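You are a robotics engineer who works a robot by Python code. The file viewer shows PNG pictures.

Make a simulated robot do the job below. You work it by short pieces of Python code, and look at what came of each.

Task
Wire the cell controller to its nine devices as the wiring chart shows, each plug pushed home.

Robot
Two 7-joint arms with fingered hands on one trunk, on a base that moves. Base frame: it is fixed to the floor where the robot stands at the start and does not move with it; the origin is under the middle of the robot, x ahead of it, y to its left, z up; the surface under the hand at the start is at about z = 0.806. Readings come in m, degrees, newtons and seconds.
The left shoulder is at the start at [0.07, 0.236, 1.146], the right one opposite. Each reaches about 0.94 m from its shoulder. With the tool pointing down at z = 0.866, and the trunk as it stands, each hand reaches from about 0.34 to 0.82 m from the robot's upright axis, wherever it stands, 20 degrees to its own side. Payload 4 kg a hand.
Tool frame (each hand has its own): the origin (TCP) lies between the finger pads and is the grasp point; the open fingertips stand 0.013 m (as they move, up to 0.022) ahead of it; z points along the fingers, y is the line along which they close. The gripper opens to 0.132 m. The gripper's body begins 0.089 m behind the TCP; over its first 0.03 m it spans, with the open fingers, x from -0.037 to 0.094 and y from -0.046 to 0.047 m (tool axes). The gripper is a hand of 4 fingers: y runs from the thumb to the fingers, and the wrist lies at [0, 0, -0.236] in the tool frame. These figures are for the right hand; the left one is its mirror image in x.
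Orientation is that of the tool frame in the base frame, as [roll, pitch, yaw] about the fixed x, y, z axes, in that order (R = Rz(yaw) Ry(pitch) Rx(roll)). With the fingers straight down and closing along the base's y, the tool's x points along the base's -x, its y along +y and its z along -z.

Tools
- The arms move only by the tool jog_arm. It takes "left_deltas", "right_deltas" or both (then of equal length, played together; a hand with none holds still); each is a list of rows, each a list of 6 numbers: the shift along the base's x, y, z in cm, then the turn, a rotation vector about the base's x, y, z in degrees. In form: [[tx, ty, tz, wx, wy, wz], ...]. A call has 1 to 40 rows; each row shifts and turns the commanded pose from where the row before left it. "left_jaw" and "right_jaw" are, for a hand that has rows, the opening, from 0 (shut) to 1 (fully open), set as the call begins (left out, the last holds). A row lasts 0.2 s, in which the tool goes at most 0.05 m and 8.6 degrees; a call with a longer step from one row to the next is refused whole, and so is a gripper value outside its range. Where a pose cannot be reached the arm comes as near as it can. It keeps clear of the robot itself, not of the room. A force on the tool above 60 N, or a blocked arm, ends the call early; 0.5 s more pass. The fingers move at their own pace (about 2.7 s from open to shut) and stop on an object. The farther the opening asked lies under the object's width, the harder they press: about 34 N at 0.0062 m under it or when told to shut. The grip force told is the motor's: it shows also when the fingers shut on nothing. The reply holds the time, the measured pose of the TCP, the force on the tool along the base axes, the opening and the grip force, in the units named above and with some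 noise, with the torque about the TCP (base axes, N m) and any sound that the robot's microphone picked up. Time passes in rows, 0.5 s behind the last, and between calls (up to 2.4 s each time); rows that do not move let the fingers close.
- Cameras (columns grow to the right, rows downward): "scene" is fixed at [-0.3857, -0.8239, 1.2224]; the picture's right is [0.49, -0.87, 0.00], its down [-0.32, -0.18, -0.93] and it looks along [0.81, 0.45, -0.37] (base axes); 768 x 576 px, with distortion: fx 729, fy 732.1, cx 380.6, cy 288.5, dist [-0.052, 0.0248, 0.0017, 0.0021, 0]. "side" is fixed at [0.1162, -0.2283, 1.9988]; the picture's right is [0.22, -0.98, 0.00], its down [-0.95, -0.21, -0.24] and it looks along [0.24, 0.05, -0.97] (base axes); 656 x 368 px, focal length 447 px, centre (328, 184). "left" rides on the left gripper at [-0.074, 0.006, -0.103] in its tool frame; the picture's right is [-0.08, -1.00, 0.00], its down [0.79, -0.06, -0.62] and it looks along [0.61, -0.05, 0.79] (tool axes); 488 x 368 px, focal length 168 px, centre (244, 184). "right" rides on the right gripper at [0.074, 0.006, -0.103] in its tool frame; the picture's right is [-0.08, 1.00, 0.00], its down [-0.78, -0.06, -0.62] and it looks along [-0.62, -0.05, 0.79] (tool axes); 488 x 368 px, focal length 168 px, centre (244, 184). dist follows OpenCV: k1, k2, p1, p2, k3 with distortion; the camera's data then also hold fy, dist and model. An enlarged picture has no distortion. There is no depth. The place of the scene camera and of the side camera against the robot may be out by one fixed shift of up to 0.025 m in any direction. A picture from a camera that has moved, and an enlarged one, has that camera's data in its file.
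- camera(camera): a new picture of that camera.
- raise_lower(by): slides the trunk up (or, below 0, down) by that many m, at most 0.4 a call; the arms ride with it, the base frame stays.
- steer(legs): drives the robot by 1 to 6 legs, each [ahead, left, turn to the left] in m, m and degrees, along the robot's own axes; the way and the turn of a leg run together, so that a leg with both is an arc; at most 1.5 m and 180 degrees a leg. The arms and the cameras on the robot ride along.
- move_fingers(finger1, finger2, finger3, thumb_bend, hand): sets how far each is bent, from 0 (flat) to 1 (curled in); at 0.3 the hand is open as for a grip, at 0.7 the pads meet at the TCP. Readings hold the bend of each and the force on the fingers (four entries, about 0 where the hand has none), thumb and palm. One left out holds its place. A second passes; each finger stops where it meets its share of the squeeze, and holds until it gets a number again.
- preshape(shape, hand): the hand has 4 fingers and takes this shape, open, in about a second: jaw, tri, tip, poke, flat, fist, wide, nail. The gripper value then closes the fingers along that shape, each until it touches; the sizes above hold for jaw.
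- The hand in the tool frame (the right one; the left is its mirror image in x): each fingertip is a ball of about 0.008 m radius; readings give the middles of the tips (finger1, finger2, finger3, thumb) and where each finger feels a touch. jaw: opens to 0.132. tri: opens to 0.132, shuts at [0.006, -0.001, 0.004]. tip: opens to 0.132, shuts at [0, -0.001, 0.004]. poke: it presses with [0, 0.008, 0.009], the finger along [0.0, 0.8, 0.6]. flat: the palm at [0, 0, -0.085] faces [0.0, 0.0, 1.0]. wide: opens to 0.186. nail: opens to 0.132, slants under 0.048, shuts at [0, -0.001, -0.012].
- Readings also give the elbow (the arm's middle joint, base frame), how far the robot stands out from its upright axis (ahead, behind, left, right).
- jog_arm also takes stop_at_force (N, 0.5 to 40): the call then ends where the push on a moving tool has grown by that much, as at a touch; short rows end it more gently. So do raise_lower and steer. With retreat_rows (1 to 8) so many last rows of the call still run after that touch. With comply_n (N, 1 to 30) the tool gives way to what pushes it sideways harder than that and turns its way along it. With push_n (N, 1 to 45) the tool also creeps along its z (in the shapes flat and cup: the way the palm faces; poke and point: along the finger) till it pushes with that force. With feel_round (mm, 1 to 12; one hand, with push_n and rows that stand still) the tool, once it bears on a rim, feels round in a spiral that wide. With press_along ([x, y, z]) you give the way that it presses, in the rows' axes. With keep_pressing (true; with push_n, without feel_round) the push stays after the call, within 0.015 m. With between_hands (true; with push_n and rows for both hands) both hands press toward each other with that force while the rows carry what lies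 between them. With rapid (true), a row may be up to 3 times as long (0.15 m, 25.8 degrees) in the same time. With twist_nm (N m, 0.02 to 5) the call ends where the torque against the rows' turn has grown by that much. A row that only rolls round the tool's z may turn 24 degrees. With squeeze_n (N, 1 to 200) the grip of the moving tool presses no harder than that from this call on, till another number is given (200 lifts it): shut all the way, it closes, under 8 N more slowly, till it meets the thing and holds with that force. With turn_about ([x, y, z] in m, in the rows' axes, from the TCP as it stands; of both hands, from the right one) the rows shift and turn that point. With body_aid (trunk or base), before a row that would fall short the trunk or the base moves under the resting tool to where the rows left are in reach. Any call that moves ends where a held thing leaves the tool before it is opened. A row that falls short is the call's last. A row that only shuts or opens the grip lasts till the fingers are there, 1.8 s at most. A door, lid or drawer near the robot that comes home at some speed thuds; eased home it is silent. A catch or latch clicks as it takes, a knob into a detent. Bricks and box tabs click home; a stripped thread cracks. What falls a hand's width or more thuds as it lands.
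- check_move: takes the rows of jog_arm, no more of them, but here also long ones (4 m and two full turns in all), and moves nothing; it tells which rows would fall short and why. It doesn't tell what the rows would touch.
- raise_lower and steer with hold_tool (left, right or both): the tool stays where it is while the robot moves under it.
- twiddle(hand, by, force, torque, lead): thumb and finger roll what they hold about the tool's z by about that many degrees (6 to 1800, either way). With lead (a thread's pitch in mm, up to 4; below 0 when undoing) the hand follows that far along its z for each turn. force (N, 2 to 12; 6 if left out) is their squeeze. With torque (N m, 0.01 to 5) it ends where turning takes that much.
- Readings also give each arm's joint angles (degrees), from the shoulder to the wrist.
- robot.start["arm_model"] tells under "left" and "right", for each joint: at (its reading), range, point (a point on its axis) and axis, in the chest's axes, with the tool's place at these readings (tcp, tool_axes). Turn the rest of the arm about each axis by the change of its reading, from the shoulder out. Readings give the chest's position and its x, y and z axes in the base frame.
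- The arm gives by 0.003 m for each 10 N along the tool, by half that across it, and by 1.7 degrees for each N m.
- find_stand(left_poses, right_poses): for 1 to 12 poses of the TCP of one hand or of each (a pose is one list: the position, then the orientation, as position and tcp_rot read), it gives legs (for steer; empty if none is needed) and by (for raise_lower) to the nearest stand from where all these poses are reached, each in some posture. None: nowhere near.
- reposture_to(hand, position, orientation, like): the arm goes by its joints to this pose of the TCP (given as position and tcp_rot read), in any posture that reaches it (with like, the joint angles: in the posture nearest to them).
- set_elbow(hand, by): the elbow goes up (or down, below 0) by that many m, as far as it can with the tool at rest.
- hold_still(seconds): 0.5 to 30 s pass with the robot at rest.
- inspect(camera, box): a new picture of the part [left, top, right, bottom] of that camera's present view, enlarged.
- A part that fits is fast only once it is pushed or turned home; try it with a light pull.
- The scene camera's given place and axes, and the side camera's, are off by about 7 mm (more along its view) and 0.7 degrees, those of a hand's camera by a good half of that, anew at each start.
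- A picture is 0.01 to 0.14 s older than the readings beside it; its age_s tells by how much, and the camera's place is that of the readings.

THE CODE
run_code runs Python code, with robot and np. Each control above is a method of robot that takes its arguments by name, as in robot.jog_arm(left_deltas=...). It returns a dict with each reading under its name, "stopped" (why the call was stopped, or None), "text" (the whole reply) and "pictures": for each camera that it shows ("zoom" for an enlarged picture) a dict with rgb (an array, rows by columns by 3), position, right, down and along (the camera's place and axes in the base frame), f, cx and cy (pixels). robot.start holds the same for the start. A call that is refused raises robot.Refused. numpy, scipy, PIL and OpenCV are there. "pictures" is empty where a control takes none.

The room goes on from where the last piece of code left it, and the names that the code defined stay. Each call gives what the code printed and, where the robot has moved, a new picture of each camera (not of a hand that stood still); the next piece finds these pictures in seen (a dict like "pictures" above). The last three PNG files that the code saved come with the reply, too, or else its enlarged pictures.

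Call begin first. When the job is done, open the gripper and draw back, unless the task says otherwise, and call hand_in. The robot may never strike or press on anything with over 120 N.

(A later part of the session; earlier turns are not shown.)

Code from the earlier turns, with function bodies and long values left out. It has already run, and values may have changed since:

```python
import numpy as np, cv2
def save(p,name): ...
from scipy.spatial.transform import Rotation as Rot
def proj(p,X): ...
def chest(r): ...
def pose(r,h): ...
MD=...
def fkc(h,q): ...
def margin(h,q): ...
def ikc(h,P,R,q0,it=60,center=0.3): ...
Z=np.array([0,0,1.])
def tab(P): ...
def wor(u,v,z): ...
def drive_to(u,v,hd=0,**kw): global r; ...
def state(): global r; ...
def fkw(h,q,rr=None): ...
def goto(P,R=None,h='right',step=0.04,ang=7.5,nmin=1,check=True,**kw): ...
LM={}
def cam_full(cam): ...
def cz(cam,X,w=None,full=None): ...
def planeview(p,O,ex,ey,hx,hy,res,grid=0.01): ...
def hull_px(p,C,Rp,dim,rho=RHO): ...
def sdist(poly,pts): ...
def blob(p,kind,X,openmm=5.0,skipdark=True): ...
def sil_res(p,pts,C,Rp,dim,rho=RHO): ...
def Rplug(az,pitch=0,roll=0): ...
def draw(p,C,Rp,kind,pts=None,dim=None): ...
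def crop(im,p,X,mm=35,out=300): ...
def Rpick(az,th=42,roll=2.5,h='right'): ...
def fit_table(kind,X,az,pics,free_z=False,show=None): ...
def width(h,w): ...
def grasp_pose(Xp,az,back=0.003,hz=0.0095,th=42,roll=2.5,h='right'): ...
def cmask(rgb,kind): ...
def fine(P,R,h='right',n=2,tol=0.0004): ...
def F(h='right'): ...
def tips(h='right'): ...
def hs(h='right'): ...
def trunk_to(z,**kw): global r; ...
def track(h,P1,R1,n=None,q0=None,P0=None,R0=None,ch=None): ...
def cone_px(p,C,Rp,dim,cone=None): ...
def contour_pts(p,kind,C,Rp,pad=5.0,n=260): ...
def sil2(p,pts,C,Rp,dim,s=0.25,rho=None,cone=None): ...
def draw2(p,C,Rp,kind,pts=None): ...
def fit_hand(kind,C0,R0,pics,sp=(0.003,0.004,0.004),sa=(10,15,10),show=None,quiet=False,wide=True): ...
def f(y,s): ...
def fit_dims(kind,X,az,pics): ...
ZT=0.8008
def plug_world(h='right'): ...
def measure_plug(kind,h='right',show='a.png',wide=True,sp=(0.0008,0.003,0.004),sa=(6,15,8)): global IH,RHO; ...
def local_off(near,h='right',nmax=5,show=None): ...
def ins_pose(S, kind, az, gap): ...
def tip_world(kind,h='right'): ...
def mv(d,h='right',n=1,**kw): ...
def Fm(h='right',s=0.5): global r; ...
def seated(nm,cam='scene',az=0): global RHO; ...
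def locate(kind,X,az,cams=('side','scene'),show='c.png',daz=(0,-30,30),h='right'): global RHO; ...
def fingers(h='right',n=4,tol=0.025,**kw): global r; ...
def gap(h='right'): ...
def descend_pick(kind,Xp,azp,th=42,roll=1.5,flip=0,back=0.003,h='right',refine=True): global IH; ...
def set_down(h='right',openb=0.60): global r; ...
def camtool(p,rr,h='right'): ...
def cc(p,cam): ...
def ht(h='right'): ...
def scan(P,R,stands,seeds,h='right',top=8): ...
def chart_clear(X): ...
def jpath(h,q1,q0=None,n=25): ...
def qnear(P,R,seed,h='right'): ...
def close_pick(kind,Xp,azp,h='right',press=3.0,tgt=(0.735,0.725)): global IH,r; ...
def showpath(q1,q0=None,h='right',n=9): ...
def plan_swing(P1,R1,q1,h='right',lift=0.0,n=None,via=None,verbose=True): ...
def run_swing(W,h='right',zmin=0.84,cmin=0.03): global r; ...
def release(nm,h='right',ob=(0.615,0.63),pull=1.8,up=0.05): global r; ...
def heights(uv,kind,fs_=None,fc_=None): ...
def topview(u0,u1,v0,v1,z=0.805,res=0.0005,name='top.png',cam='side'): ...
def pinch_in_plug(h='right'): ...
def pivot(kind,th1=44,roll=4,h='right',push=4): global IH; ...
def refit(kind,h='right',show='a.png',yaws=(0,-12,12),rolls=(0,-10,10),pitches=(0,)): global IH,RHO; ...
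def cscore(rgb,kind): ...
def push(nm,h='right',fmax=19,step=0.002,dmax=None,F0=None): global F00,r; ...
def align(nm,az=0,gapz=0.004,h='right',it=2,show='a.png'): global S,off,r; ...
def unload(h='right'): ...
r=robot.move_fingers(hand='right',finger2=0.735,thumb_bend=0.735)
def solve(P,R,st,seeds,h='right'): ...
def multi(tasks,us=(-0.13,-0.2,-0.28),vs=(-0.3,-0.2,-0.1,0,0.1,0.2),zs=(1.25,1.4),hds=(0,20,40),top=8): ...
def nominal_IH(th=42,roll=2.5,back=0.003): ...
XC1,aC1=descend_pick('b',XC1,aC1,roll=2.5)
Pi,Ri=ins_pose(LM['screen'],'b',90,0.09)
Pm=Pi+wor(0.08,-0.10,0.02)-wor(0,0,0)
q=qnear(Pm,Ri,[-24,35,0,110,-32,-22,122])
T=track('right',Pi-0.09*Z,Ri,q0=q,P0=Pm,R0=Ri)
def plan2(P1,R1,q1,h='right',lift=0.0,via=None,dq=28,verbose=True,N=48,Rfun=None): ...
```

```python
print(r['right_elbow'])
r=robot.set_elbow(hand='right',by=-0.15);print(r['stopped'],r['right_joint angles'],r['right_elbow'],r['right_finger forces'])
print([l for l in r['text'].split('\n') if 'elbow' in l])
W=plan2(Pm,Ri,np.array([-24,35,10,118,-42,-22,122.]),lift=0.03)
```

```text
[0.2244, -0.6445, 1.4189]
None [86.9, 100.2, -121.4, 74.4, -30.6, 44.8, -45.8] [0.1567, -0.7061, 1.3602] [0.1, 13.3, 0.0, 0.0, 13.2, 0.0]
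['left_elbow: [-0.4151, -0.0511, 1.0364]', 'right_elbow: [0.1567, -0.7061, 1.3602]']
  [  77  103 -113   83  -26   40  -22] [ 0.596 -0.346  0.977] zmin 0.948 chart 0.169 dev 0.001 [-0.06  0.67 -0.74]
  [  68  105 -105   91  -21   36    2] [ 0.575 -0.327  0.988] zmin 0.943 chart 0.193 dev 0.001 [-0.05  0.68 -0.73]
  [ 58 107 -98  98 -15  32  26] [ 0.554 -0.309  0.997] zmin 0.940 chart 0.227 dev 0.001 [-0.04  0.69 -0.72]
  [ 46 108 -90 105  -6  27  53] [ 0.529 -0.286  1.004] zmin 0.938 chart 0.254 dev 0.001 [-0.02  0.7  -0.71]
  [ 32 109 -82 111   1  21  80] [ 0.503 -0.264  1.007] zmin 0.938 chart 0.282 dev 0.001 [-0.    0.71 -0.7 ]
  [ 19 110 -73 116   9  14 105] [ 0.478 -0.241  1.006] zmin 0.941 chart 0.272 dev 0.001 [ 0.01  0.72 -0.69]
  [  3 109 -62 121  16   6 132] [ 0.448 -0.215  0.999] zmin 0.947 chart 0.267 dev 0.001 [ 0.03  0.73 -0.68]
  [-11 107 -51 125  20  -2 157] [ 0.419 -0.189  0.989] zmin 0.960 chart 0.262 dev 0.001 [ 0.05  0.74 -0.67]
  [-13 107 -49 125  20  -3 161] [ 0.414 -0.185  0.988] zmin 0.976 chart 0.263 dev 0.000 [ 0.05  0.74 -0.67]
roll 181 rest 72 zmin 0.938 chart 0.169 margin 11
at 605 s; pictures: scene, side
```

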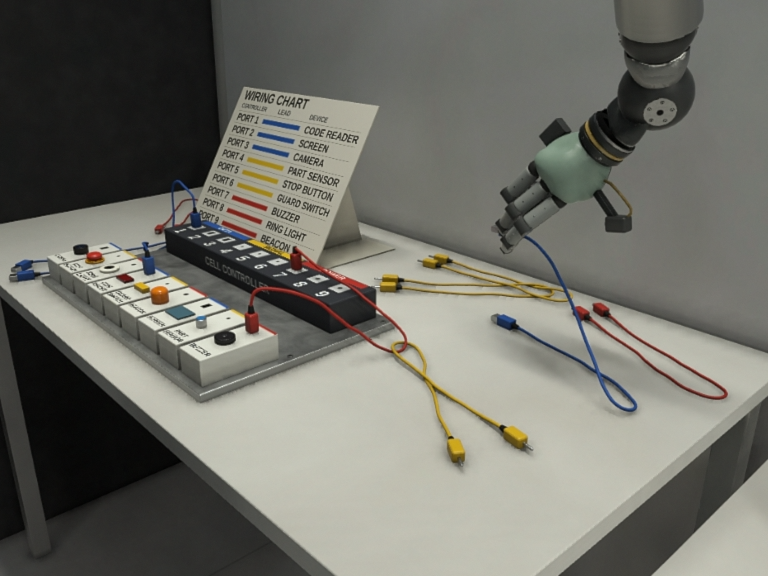

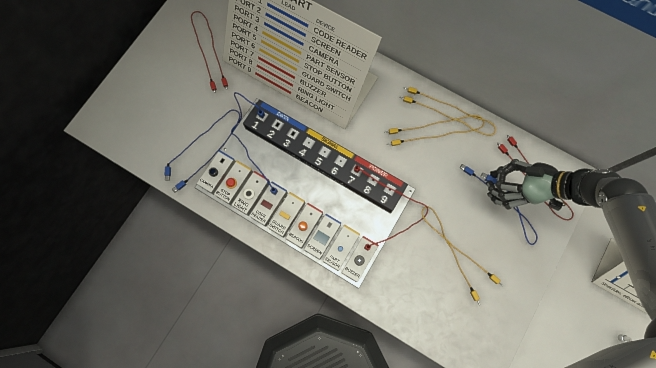

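```python
def manifold(P,R,q,h='right',ch=None,step=6,n=60):
    c,C=ch or chest(r);rg=MD[h]['rg'];out=[]
    q,e,_=ikc(h,C.T@(P-c),C.T@R,q,it=30,center=0)
    if e>0.002: print('noik');return []
    for sg in(-1,1):
        qq=q.copy();prev=None;L=[]
        for i in range(n):
            p,Rq,pts,axs=fkc(h,qq);J=np.vstack([np.cross(axs,p-pts).T,0.3*axs.T]);v=np.linalg.svd(J)[2][-1]
            v=v*(sg*np.sign(v[0]) if prev is None else np.sign(v@prev));prev=v
            qq,e,pts=ikc(h,C.T@(P-c),C.T@R,qq+v*step,it=4,center=0)
            if e>0.002 or margin(h,qq)<3: break
            L.append(qq.copy())
        out=L[::-1]+[q] if sg<0 else out+L
    return out
Pi0,Ri=ins_pose(LM['screen'],'b',90,0.0)
for sd in ([-13,107,-49,125,20,-3,161],[-23,20,14,113,-48,-29,112]):
    M=manifold(Pi0,Ri,np.array(sd,float))
    for q in M[::4]: print(q.round().astype(int),round(margin('right',q)))
    print()
P,R=pose(r,'right')
for q in manifold(P,R,np.array([-40,70,20,74,-30,45,-45.]))[::3]: print(q.round().astype(int),jpath('right',q))
```

```text
[ -8 -12  45 110 -81 -46  96] 3
[-15  -1  32 112 -69 -39 102] 15
[-21  12  21 113 -56 -32 109] 28
[-25  26  10 114 -43 -27 116] 30
[-25  40  -1 115 -30 -23 124] 29
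[-23  53 -14 116 -18 -21 132] 28
[-15  63 -30 116  -7 -20 138] 28
[ -2  70 -47 116   0 -20 143] 28
[ 12  73 -65 116   6 -20 146] 26
[ 27  74 -83 116  10 -20 149] 23
[  42   74 -101  116   14  -20  151] 21
[  57   72 -119  116   18  -21  154] 18
[  71   69 -137  116   24  -22  157] 10

[  75   67 -143  115   26  -22  158] 4
[  62   71 -125  116   20  -21  155] 17
[  47   73 -107  116   16  -21  152] 20
[ 32  74 -89 116  11 -20 149] 23
[ 17  73 -71 116   7 -20 147] 25
[  2  71 -53 116   2 -20 144] 28
[-11  66 -36 116  -4 -20 140] 28
[-20  57 -19 116 -14 -20 134] 28
[-25  45  -5 115 -26 -22 127] 29
[-25  31   6 115 -39 -26 119] 29
[-23  17  17 114 -52 -30 111] 30
[-18   3  28 112 -65 -36 104] 19
[-11  -8  41 111 -77 -43  98] 7

[-66  78  42  71 -46  41 -56] (np.float64(0.937850132365682), 0.15433719522963218, np.float64(0.1002045635318664))
[-53  75  37  68 -55  38 -62] (np.float64(0.9432286814884245), 0.15120102612166852, np.float64(0.10593580519897167))
[-42  73  33  65 -64  33 -69] (np.float64(0.9487139488502786), 0.14575757520249, np.float64(0.11518008322337568))
[-31  69  32  62 -74  26 -75] (np.float64(0.952894834869868), 0.13626849380839356, np.float64(0.12911899693160048))
at 605 s; pictures: none, as the robot has not moved
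```

```python
Pi,Ri=ins_pose(LM['screen'],'b',90,0.075)
W=plan2(Pi,Ri,qnear(Pi,Ri,[5,80,-55,120,3,-15,148]),lift=0.05)
run_swing(W,zmin=0.9)
measure_plug('b',wide=False,sp=(0.0003,0.003,0.004));print(pinch_in_plug(),tab(tip_world('b')-LM['screen']))
```

```text
[  79  104 -112   86  -27   38  -22] [ 0.588 -0.336  0.98 ] zmin 0.951 chart 0.169 dev 0.001 [-0.06  0.67 -0.74]
  [  70  106 -105   96  -22   32    3] [ 0.559 -0.307  0.993] zmin 0.948 chart 0.202 dev 0.001 [-0.05  0.68 -0.73]
  [ 61 107 -98 104 -17  26  27] [ 0.529 -0.277  1.003] zmin 0.946 chart 0.244 dev 0.001 [-0.04  0.69 -0.72]
  [ 49 107 -90 113 -10  18  55] [ 0.494 -0.242  1.009] zmin 0.943 chart 0.279 dev 0.001 [-0.02  0.7  -0.71]
  [ 37 106 -81 119  -4   9  81] [ 0.458 -0.208  1.007] zmin 0.940 chart 0.271 dev 0.001 [-0.    0.71 -0.7 ]
  [ 22 101 -69 125   1  -2 108] [ 0.417 -0.167  0.996] zmin 0.939 chart 0.253 dev 0.002 [ 0.01  0.72 -0.69]
  [  4  91 -51 127   0 -15 135] [ 0.37  -0.12   0.973] zmin 0.938 chart 0.240 dev 0.004 [ 0.04  0.74 -0.68]
  [ -9  78 -34 127  -6 -24 151] [ 0.334 -0.085  0.953] zmin 0.941 chart 0.239 dev 0.006 [ 0.05  0.74 -0.67]
roll 181 rest 0 zmin 0.938 chart 0.169 margin 17
swung [-10.1, 77.5, -32.6, 127.5, -6.4, -24.0, 151.5] [0.1, 13.2, 0.0, 0.1, 13.2, 0.0]
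fit 1 d [-0.1 -0.5 -0.2] rot [0.2 0.  0.4] off [] rms 0.167
in hand [3.2 1.6 8.5] phi 48.2 axis [ 0.005 -0.003 -1.   ]
[-0.2 -1.6  5.2] [-0.0009  0.001   0.0763]
at 618 s; pictures: scene, right, side, a.png
```

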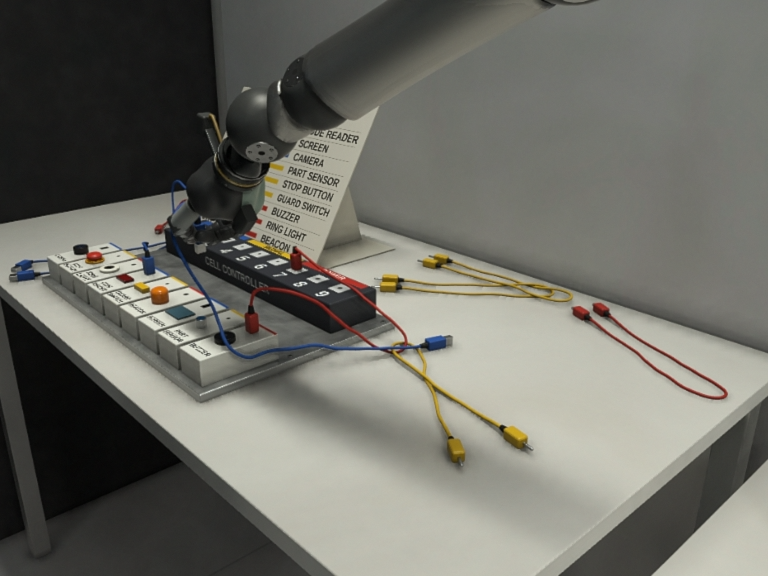

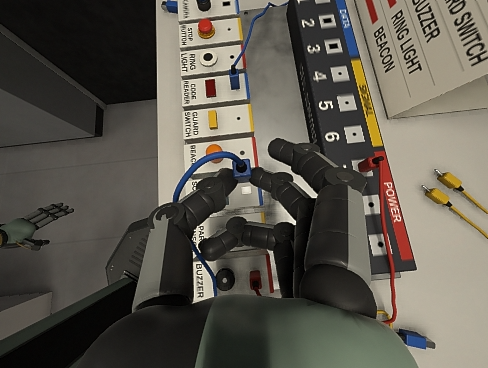

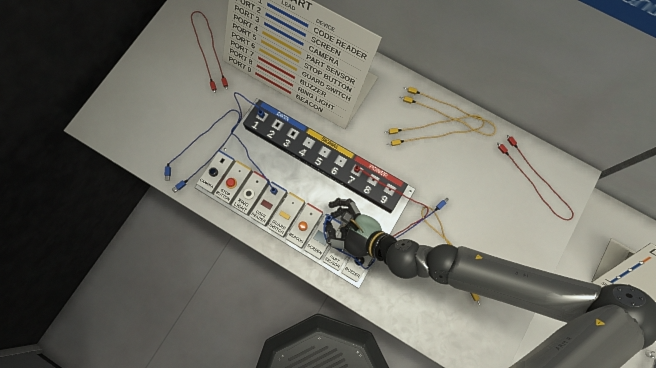

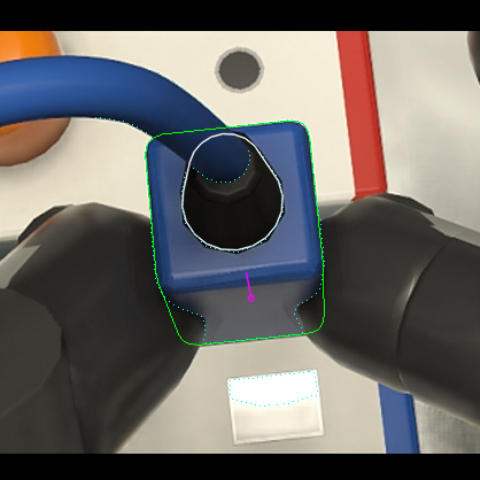

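```python
Pi,Ri=ins_pose(LM['screen'],'b',90,0.03);goto(Pi,Ri,step=0.02,check=False,stop_at_force=4)
print(r['right_joint angles'])
state();o=local_off('screen',show='b.png');off=o
z=cz('right',LM['screen'],90);im=z['rgb'].copy();u,v=proj(z,LM['screen']+off);cv2.drawMarker(im,(int(u),int(v)),(255,0,0),cv2.MARKER_CROSS,12,1);save(im,'c.png')
save(cz('scene',LM['screen']+0.02*Z,140),'a.png')
```

```text
[-10.8, 71.1, -35.0, 120.7, -4.1, -20.7, 144.7]
offset [ 1.4 -0.4 -0.8] ['beacon', 'guard', 'p6', 'p9', 'p5'] rms 0.25
at 620 s; pictures: scene, right, side, b.png, c.png, a.png
```

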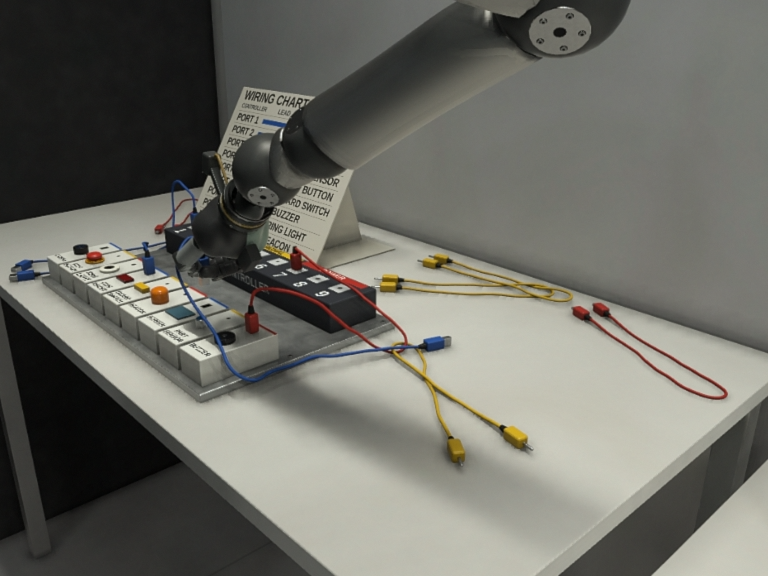

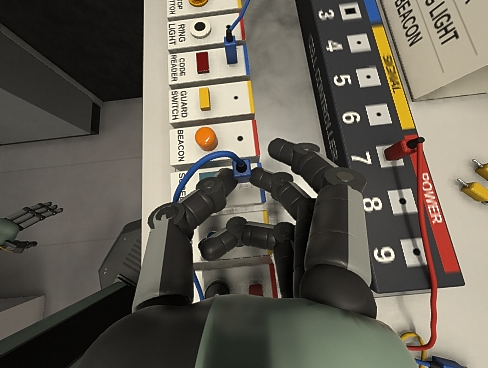

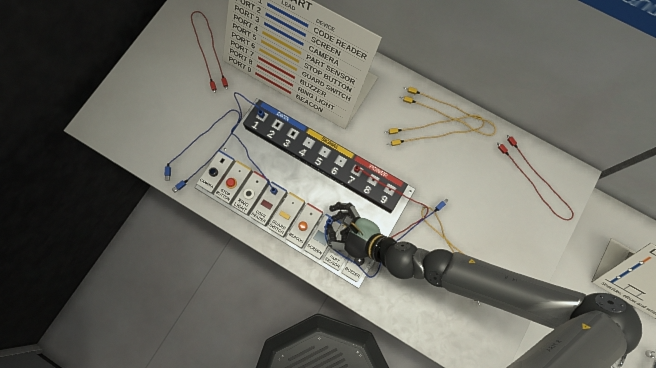

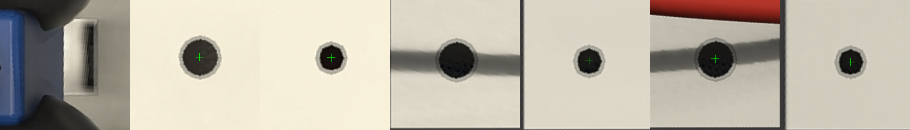

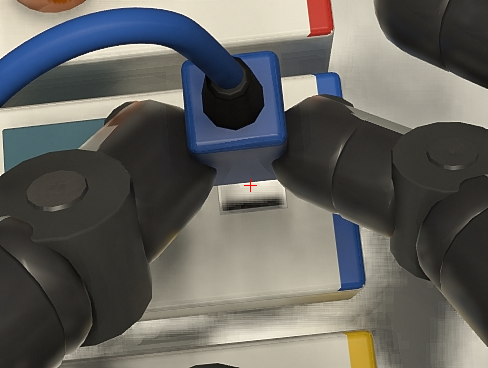

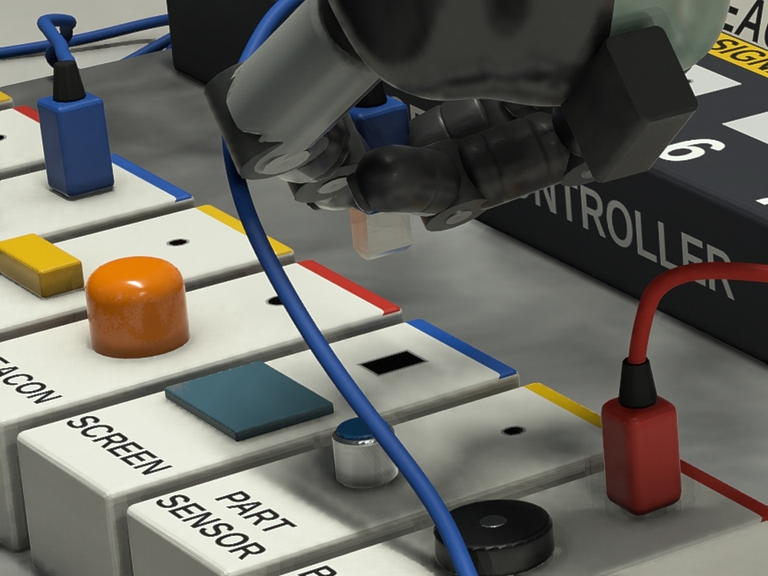

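```python
e=align('screen',az=90)
print(r['right_finger forces'],F())
ok=False
if np.hypot(e[0],e[1])<1.0: ok=push('screen')
save(cz('scene',LM['screen']+0.02*Z,100),'b.png')
```

```text
fit 1 d [-0.1  0.3  0.1] rot [ 0.4 -0.4  1.3] off [] rms 0.168
in hand [3.2 1.9 8.4] phi 48.5 axis [ 0.02  -0.002 -1.   ]
offset [ 1.4 -0.4 -0.8] ['beacon', 'guard', 'p6', 'p9', 'p5'] rms 0.24
  tip-socket [ 0.8 -0.4 30.2] angle 1.3
fit 1 d [-0.1  0.   0.1] rot [-0.1 -0.4 -0. ] off [] rms 0.151
in hand [3.2 1.9 8.2] phi 48.9 axis [ 0.006 -0.009 -1.   ]
offset [-0.1 -0.5 -0.5] ['beacon', 'guard', 'p6', 'p9', 'p5'] rms 0.14
  tip-socket [-0.  -0.7  4. ] angle 0.6
offset [-0.1 -0.5 -0.8] ['beacon', 'guard', 'p6', 'p5', 'p4'] rms 0.16
  tip-socket [-0.3 -0.6  4.9] angle 0.5
[0.1, 13.1, 0.0, 0.0, 13.2, 0.1] [-0.4  0.3 -0.9]
  d -2.1 [0.3 0.2 0.1] [0.0, 13.2, 0.1, 0.0, 13.2, 0.1] gap 8.8
  d -0.9 [ 0.3  0.  -0.1] [0.0, 13.2, 0.0, 0.0, 13.2, 0.0] gap 8.8
  d 1.9 [0.1 0.1 1.1] [0.0, 13.3, 0.0, 0.0, 13.6, 0.1] gap 8.8
  d 3.9 [ 0.1 -0.4  2.2] [0.1, 13.4, 0.0, 0.1, 14.1, 0.1] gap 8.8
  d 5.5 [-0.2 -0.3  3.3] [0.0, 13.7, 0.0, 0.0, 14.0, 0.1] gap 8.8
  d 6.0 [-0.8 -0.7  3.5] [0.0, 13.8, 0.0, 0.1, 14.6, 0.2] gap 8.8
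  d 7.2 [-0.7 -1.8  6.2] [0.0, 14.2, 0.0, 0.0, 15.1, 0.0] gap 8.8
  d 7.2 [-0.8 -1.6  8.5] [0.1, 14.5, 0.1, 0.0, 15.6, 0.0] gap 8.8
  d 8.2 [ 0.1 -2.4 11.8] [0.0, 15.0, 0.0, 0.0, 15.3, 0.0] gap 8.6
>> heard: snap
  d 11.9 [-0.  -2.1  9. ] [0.0, 14.8, 0.1, 0.0, 15.3, 0.0] gap 8.6
SNAP
at 637 s; pictures: scene, right, side, a.png, b.png
```

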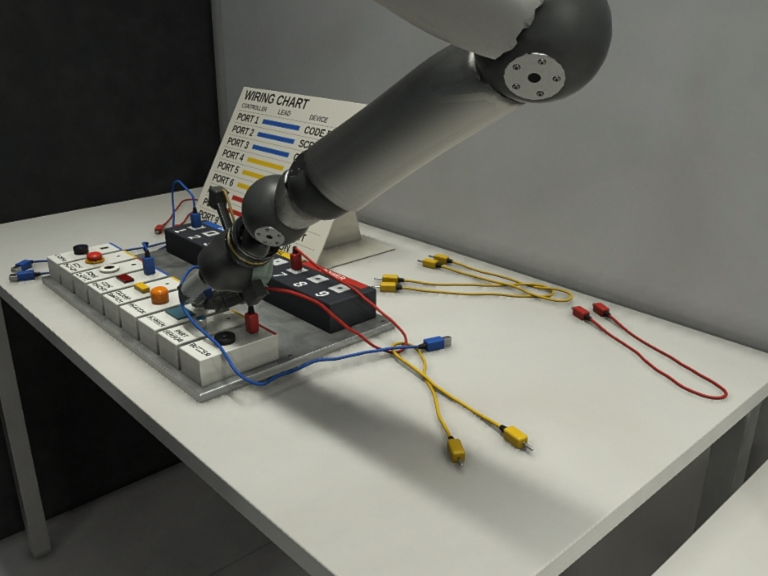

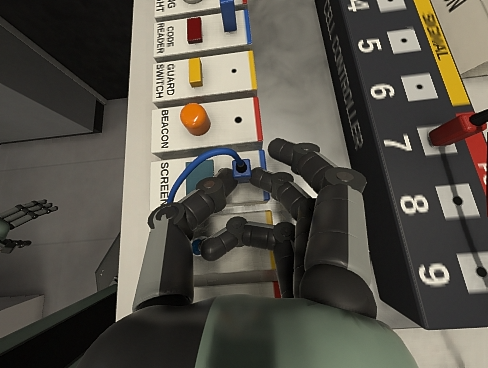

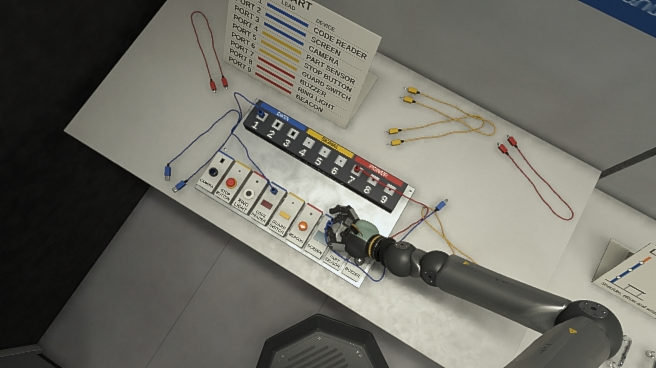

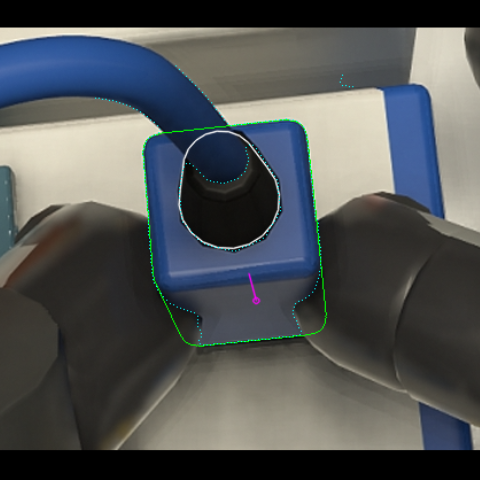

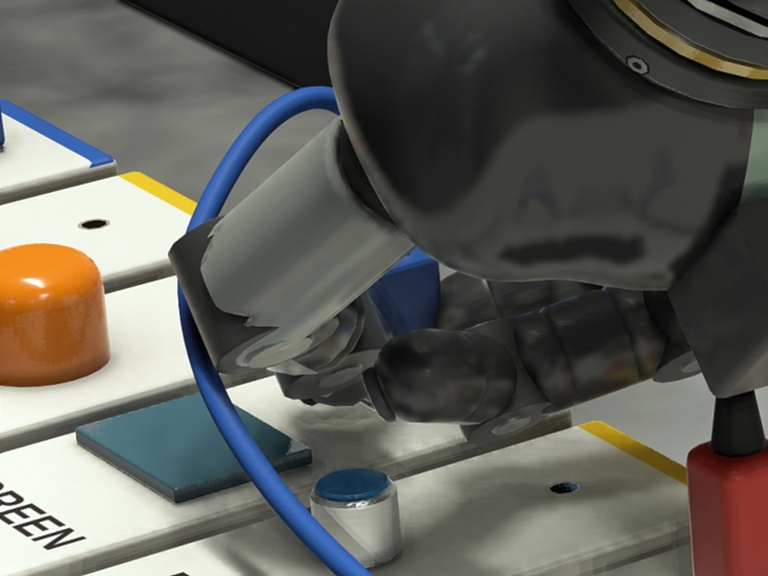

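```python
unload()
release('screen',pull=1.5)
mv(0.08*Z,n=3)
save(seated('screen','scene',90),'a.png')
topview(0.2,0.7,-0.55,0.05,res=0.0006,name='b.png')
save(cz('scene',wor(0.53,-0.28,0.81),130),'c.png')
```

```text
unloaded [ 1.1763 -0.1146  0.08  ]
pull -3.9 N after -1.2 mm
gap 0.0299 [0.0, 0.0, 0.0, 0.0, 0.0, 0.0] [0.57, 0.61, 1.0, 0.63]
[0.  0.  0.2] None
[-0.4  0.4  0.2] None
at 649 s; pictures: scene, right, side, a.png, b.png, c.png
```

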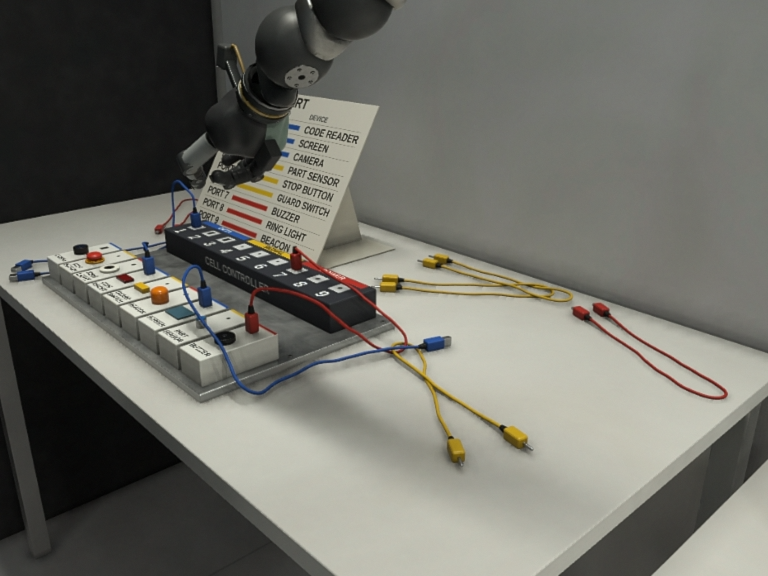

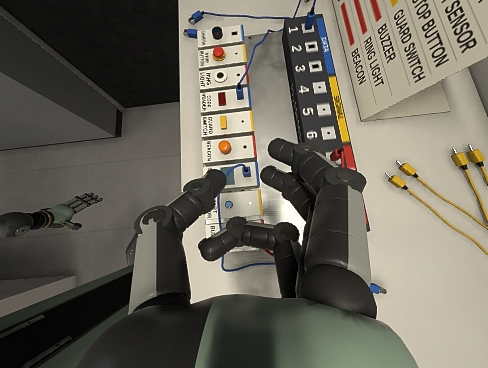

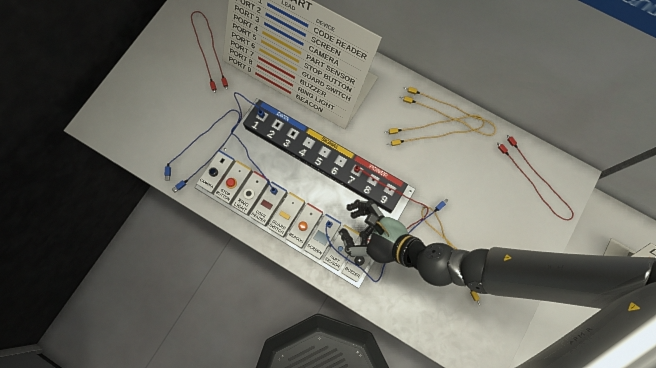

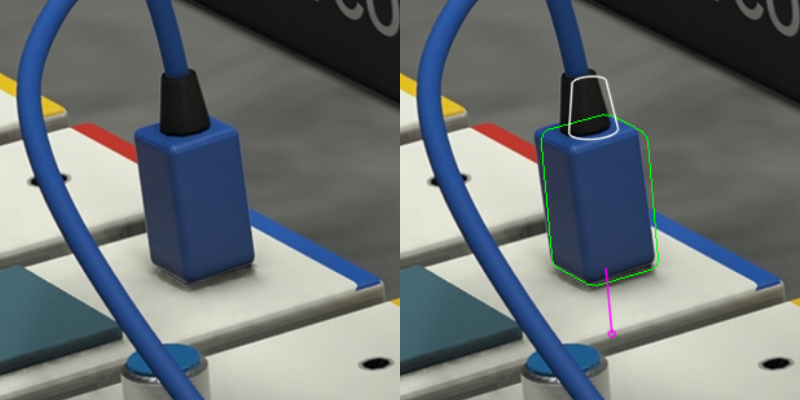

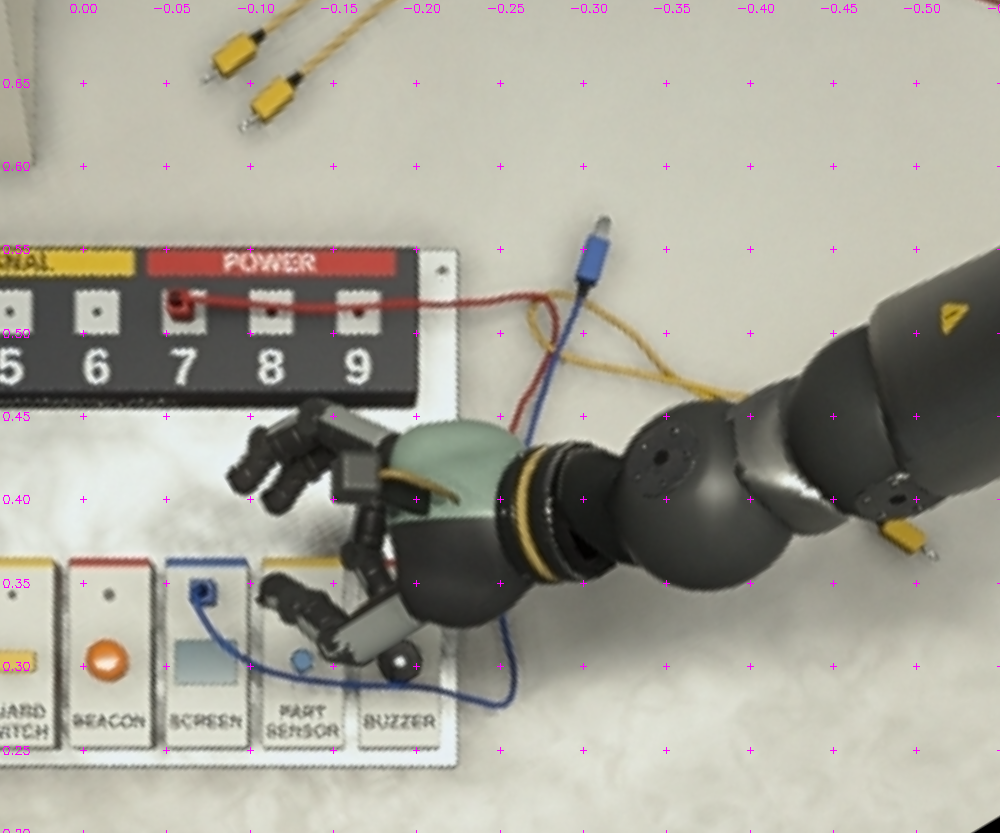

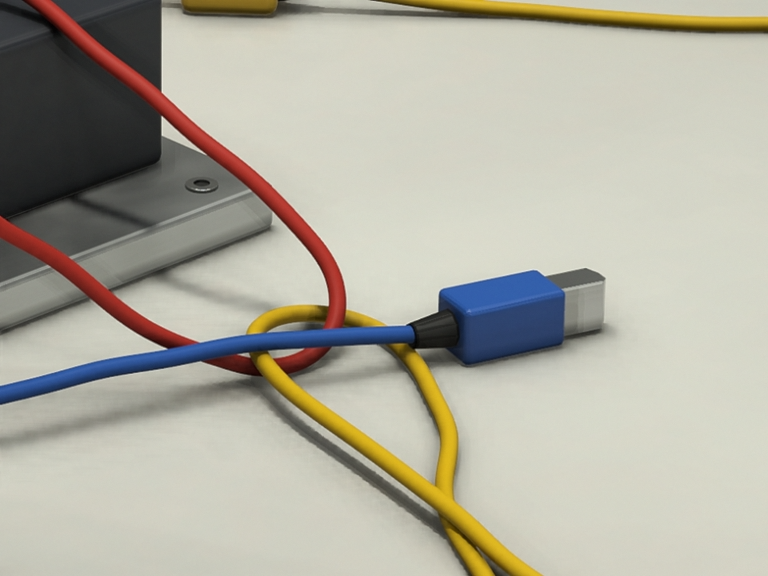

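```python
X2,a2=locate('b',wor(0.543,-0.305,0.808),-17,show='a.png')
IH=nominal_IH()
Xs=wor(0.535,-0.385,ZT+0.007);as_=-27
Pt,Rt=grasp_pose(X2,a2,0.0,0.0105,10,0)
Pg,Rg=grasp_pose(Xs,as_)
o=multi([(Pt,Rt,['p0','p-50']),(Pg,Rg,['p0','p-50'])],vs=(-0.33,-0.2,-0.1,0,0.1),us=(-0.135,-0.2),hds=(-15,0,15,30,57),zs=(1.3,1.4))
print()
Pi,Ri=ins_pose(LM['p2'],'b',0,0.0)
o=multi([(Pi,Ri,['ins0u'])],vs=(-0.1,0,0.1,0.2,0.3),us=(-0.135,-0.2),hds=(-15,0,15,30,45),zs=(1.3,1.4),top=5)
print()
o=multi([(Pi,Ri,['ins0d'])],vs=(-0.1,0,0.1,0.2,0.3),us=(-0.135,-0.2),hds=(-15,0,15,30,45),zs=(1.3,1.4),top=5)
```

```text
plug b 2 [ 0.5422 -0.3055  0.8082] -19.0 rms 0.2
38 (-0.2, -0.33, 1.4, 30) [40, 18, -17, 40, -41, -65, 2] [41, 39, -73, 69, -29, -65, 52]
35 (-0.135, -0.33, 1.4, 30) [27, 17, -9, 61, -49, -75, 10] [36, 42, -72, 81, -33, -73, 58]
35 (-0.135, -0.2, 1.4, 15) [33, 16, -18, 55, -49, -69, 1] [43, 42, -83, 80, -21, -63, 44]
33 (-0.2, -0.2, 1.4, 30) [29, 28, -5, 51, -51, -64, 1] [33, 55, -71, 78, -21, -57, 47]
32 (-0.135, -0.1, 1.4, 0) [45, 9, -29, 36, -43, -59, -13] [48, 34, -87, 70, -15, -52, 29]
32 (-0.135, 0, 1.4, 0) [45, 16, -24, 34, -44, -56, -21] [46, 42, -84, 68, -12, -42, 23]
31 (-0.2, -0.1, 1.4, 15) [44, 21, -17, 33, -42, -57, -16] [43, 46, -79, 68, -16, -48, 33]
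31 (-0.2, 0.1, 1.4, 57) [-35, 61, 23, 33, -52, -1, 4] [-28, 78, -75, 59, 19, -22, 87]

41 (-0.2, 0.1, 1.4, 30) [64, 33, -103, 83, -43, -64, -113]
40 (-0.2, 0.1, 1.4, 45) [57, 53, -97, 95, -44, -69, -107]
40 (-0.2, 0.3, 1.3, 15) [75, 50, -105, 104, -37, -58, -130]
39 (-0.135, 0.3, 1.3, 0) [77, 32, -108, 103, -42, -60, -125]
39 (-0.2, 0.2, 1.4, 45) [57, 68, -108, 105, -18, -67, -124]

37 (-0.2, 0.2, 1.4, 45) [-14, 14, 3, 103, 36, -52, 106]
36 (-0.135, 0.3, 1.4, 15) [-5, 13, -19, 101, 30, -50, 102]
36 (-0.2, 0.3, 1.4, 30) [-10, 13, 3, 101, 20, -49, 106]
35 (-0.2, 0.2, 1.4, 30) [0, 12, -14, 94, 39, -51, 101]
34 (-0.135, 0.2, 1.4, 30) [-7, 13, -21, 102, 50, -51, 97]
at 649 s; pictures: a.png
```

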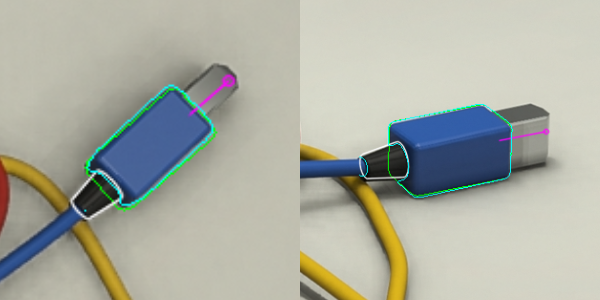

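```python
mv(0.03*Z,n=2)
drive_to(-0.19,-0.2,30);trunk_to(1.40)
print(tab(r['right_position']),r['right_joint angles'])
Pt,Rt=grasp_pose(X2,a2,0.0,0.0105,10,0)
Ph=Pt+0.12*Z;q=qnear(Ph,Rt,[29,28,-5,51,-51,-64,1]);print(q.round(),margin('right',q))
W=plan2(Ph,Rt,q,lift=0.02)
```

```text
base [-0.1867 -0.1983  0.    ] 30.0 None
trunk 1.4009 None
[ 0.3235 -0.2327  1.0907] [-13.1, 114.0, -37.4, 141.9, 14.3, -16.2, 169.5]
[ 23.  10.  25.  81. -33. -98. -35.] 16.52839287128326
  [ -8 107 -27 136 -11 -15 161] [ 0.36  -0.245  1.075] zmin 1.049 chart 0.382 dev 0.005 [ 0.34  0.56 -0.75]
  [ -8  94 -14 130 -34 -15 150] [ 0.387 -0.254  1.061] zmin 1.026 chart 0.356 dev 0.003 [ 0.32  0.48 -0.82]
  [  3  77 -10 123 -60 -19 135] [ 0.41  -0.261  1.048] zmin 1.008 chart 0.335 dev 0.004 [ 0.3   0.41 -0.86]
  [ 22  63 -19 108 -79 -27 109] [ 0.457 -0.274  1.017] zmin 0.977 chart 0.295 dev 0.009 [ 0.27  0.26 -0.93]
  [ 40  59 -40  90 -79 -29  84] [ 0.509 -0.282  0.979] zmin 0.948 chart 0.251 dev 0.004 [ 0.24  0.12 -0.96]
  [ 46  49 -42  71 -79 -37  58] [ 0.557 -0.29   0.944] zmin 0.927 chart 0.225 dev 0.004 [ 0.23  0.   -0.97]
  [ 46  48 -41  68 -79 -39  54] [ 0.542 -0.304  0.935] zmin 0.924 chart 0.223 dev 0.000 [ 0.16 -0.06 -0.98]
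roll -104 rest 88 zmin 0.924 chart 0.223 margin 5
at 654 s; pictures: scene, right, left, side
```

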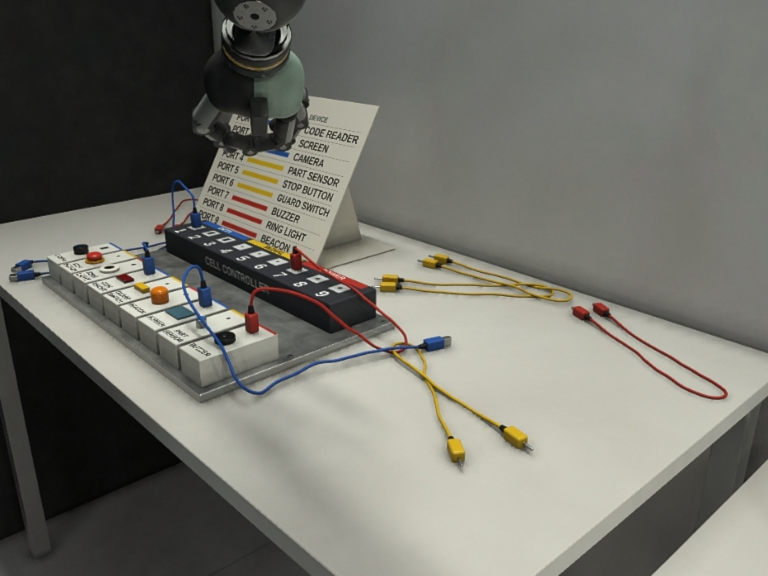

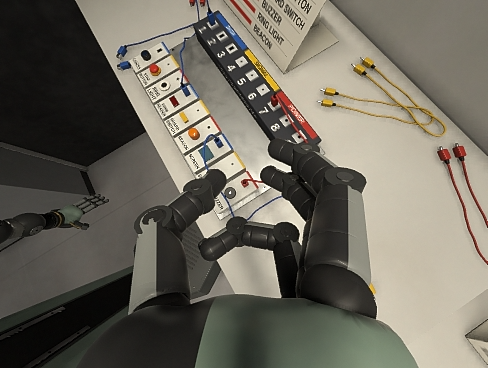

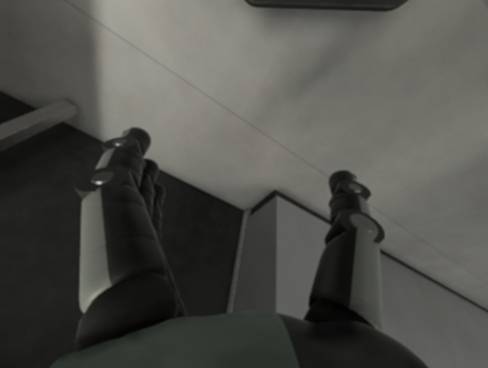

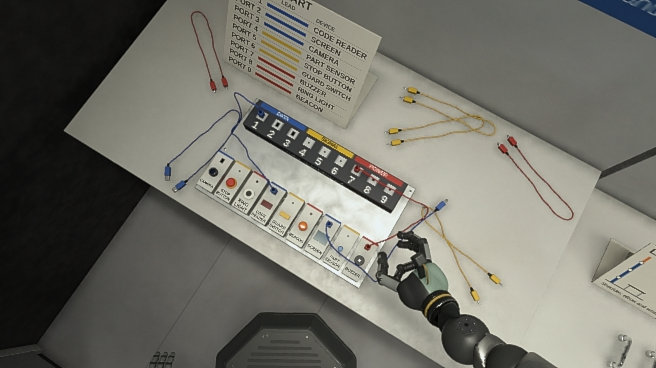

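```python
Pt,Rt=grasp_pose(X2,a2,0.0,0.0105,25,1.5)
Ph=Pt+0.12*Z;q=qnear(Ph,Rt,[33,45,-50,70,-35,-65,30]);print(q.round(),margin('right',q))
showpath(q)
W=plan_swing(Ph,Rt,q,lift=0.02)
```

```text
[ 51.  57. -64.  86. -68. -43.  66.] 15.582609263120517
  [ 0.32  -0.233  1.093] zmin 1.078 chart 0.416 tool z [ 0.36  0.66 -0.66]
  [ 0.373 -0.272  1.061] zmin 1.034 chart 0.399 tool z [ 0.45  0.56 -0.7 ]
  [ 0.415 -0.305  1.029] zmin 0.987 chart 0.362 tool z [ 0.5   0.44 -0.74]
  [ 0.448 -0.33   0.997] zmin 0.945 chart 0.330 tool z [ 0.52  0.34 -0.78]
  [ 0.472 -0.343  0.967] zmin 0.912 chart 0.304 tool z [ 0.52  0.24 -0.82]
  [ 0.492 -0.346  0.943] zmin 0.891 chart 0.286 tool z [ 0.49  0.15 -0.86]
  [ 0.508 -0.338  0.927] zmin 0.885 chart 0.275 tool z [ 0.45  0.06 -0.89]
  [ 0.524 -0.323  0.924] zmin 0.895 chart 0.265 tool z [ 0.42 -0.03 -0.91]
  [ 0.541 -0.304  0.935] zmin 0.923 chart 0.240 tool z [ 0.41 -0.12 -0.91]
  [  6.  95. -36. 138. -22. -34. 152.] [ 0.378 -0.251  1.066] zmin 1.023 chart 0.382 dev 0.007 [ 0.5   0.44 -0.74]
  [ 29.  78. -45. 126. -53. -40. 137.] [ 0.432 -0.268  1.033] zmin 0.978 chart 0.332 dev 0.008 [ 0.52  0.24 -0.82]
  [ 42.  67. -54. 108. -67. -41. 107.] [ 0.486 -0.286  0.988] zmin 0.945 chart 0.276 dev 0.004 [ 0.45  0.06 -0.89]
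  [ 51.  57. -64.  86. -68. -43.  66.] [ 0.541 -0.304  0.935] zmin 0.923 chart 0.240 dev 0.003 [ 0.41 -0.12 -0.91]
at 654 s; pictures: none, as the robot has not moved
```

```python
run_swing(W)
fingers(finger1=1.0,finger3=1.0,finger2=0.62,thumb_bend=0.63);print(r['right_bend'],gap())
X2,a2=descend_pick('b',X2,a2,th=25,roll=1.5,back=0.0,refine=False)
save(cz('scene',X2,130),'b.png')
```

```text
swung [51.7, 57.6, -65.7, 87.7, -68.2, -42.2, 67.4] [0.0, 0.0, 0.0, 0.0, 0.1, 0.1]
[0.99, 0.62, 1.0, 0.65] 0.01875715753625431
down [ 0.4 -0.2  0.6] [0.0, 0.0, 0.1, 0.0, 0.1, 0.1] [0.8495 0.816  0.8687 0.8224]
at 666 s; pictures: scene, right, side, b.png
```

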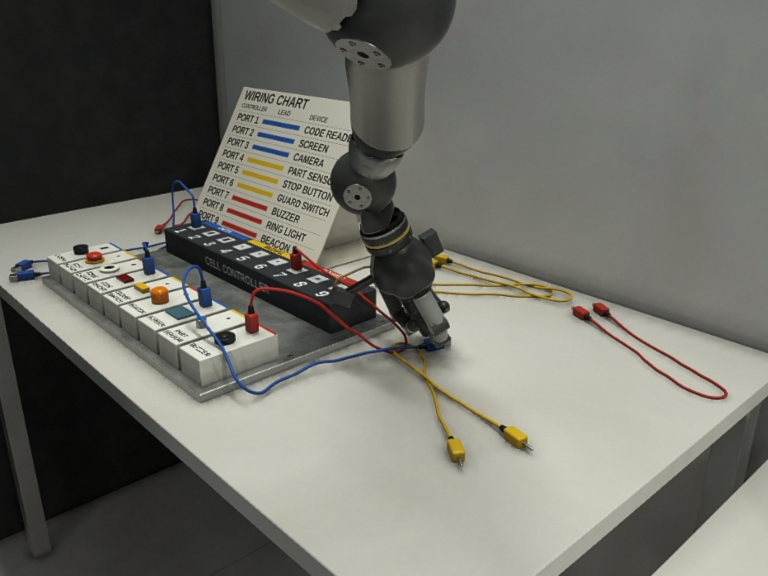

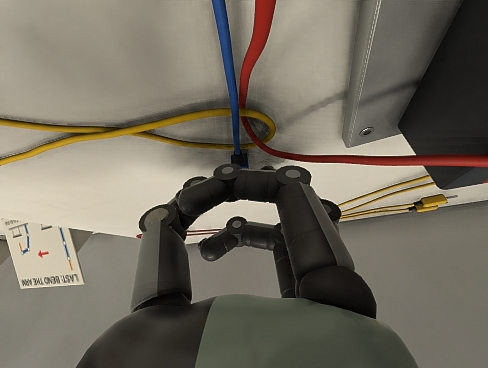

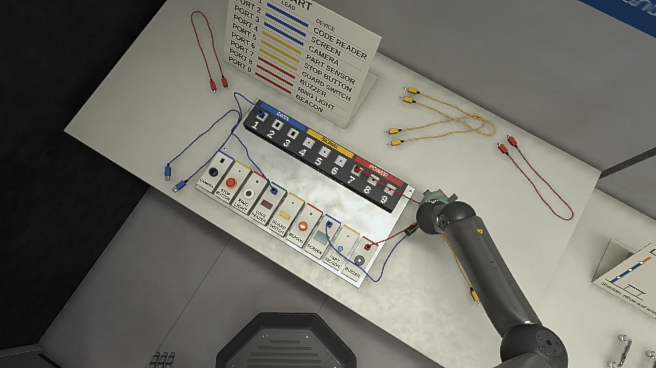

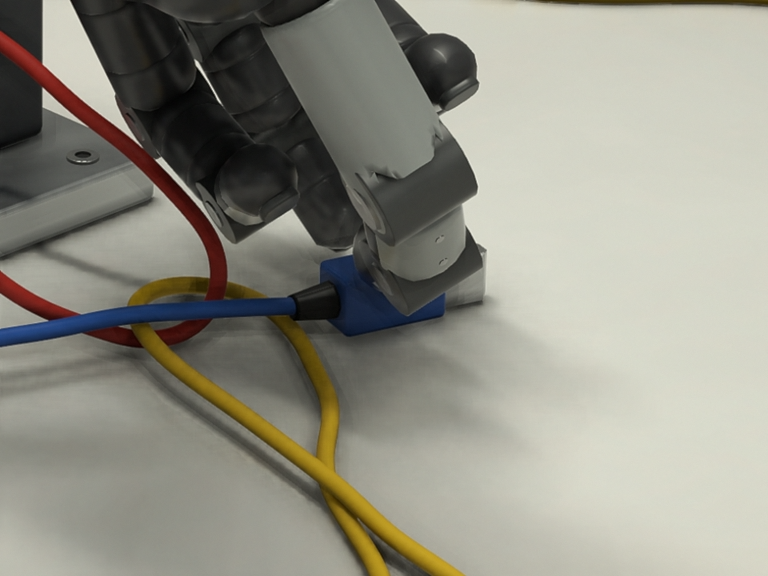

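```python
print(r['right_fingertips'],r['right_bend'])
r=robot.move_fingers(hand='right',thumb_bend=0.58);print(r['right_fingertips'],r['right_bend'],r['right_finger forces'])
r=robot.move_fingers(hand='right',thumb_bend=0.63);print(r['right_fingertips'],r['right_bend'],r['right_finger forces'])
print(tips()[:,2]-ZT)
```

```text
[[0.0229, -0.0222, -0.0438], [0.0001, 0.0207, 0.0051], [-0.0232, -0.0219, -0.0435], [0.0, -0.0131, -0.003]] [1.0, 0.62, 1.0, 0.65]
[[0.0229, -0.0222, -0.0438], [0.0001, 0.0207, 0.0051], [-0.0232, -0.0219, -0.0435], [-0.0001, -0.0233, -0.0019]] [1.0, 0.62, 1.0, 0.59] [0.0, 0.0, 0.0, 0.0, 0.0, 0.1]
[[0.0229, -0.0222, -0.0438], [0.0001, 0.0207, 0.0051], [-0.0232, -0.0219, -0.0435], [0.0005, -0.0141, -0.0029]] [1.0, 0.62, 1.0, 0.65] [0.0, 0.0, 0.0, 0.0, 0.0, 0.0]
[0.0491 0.0157 0.0682 0.0217]
at 667 s; pictures: scene, side
```

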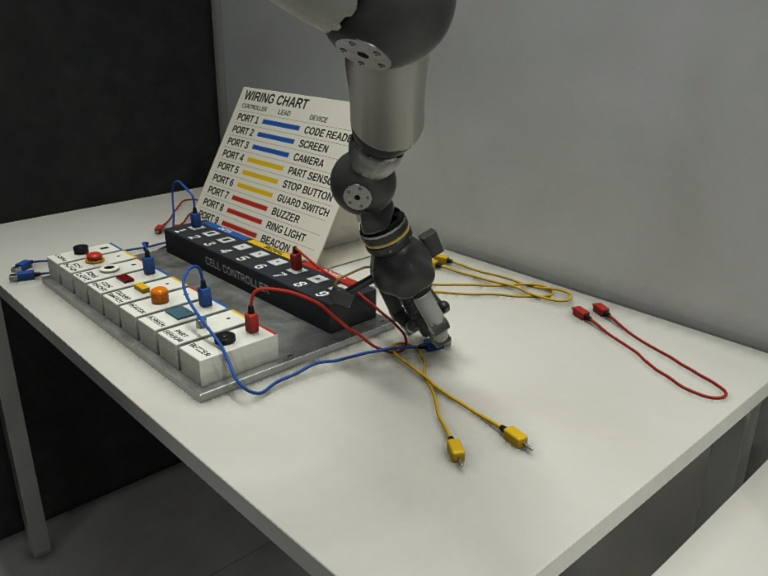

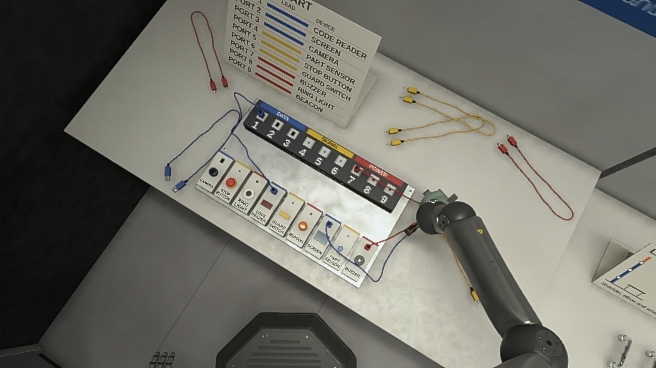

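```python
mv(0.025*Z,n=2)
fingers(finger3=0.0,finger2=0.62,thumb_bend=0.63);print(r['right_fingertips'],r['right_bend'])
r=robot.move_fingers(hand='right',finger2=0.62,thumb_bend=0.63);print(r['right_fingertips'],r['right_bend'])
```

```text
[[0.0229, -0.0222, -0.0438], [0.0001, 0.0207, 0.0051], [-0.0225, 0.1032, -0.013], [0.0003, -0.0219, 0.0036]] [1.0, 0.62, 0.0, 0.63]
[[0.0229, -0.0222, -0.0438], [0.0001, 0.0207, 0.0051], [-0.0225, 0.1032, -0.013], [0.0003, -0.0219, 0.0036]] [1.0, 0.62, 0.0, 0.63]
at 674 s; pictures: scene, right, side
```

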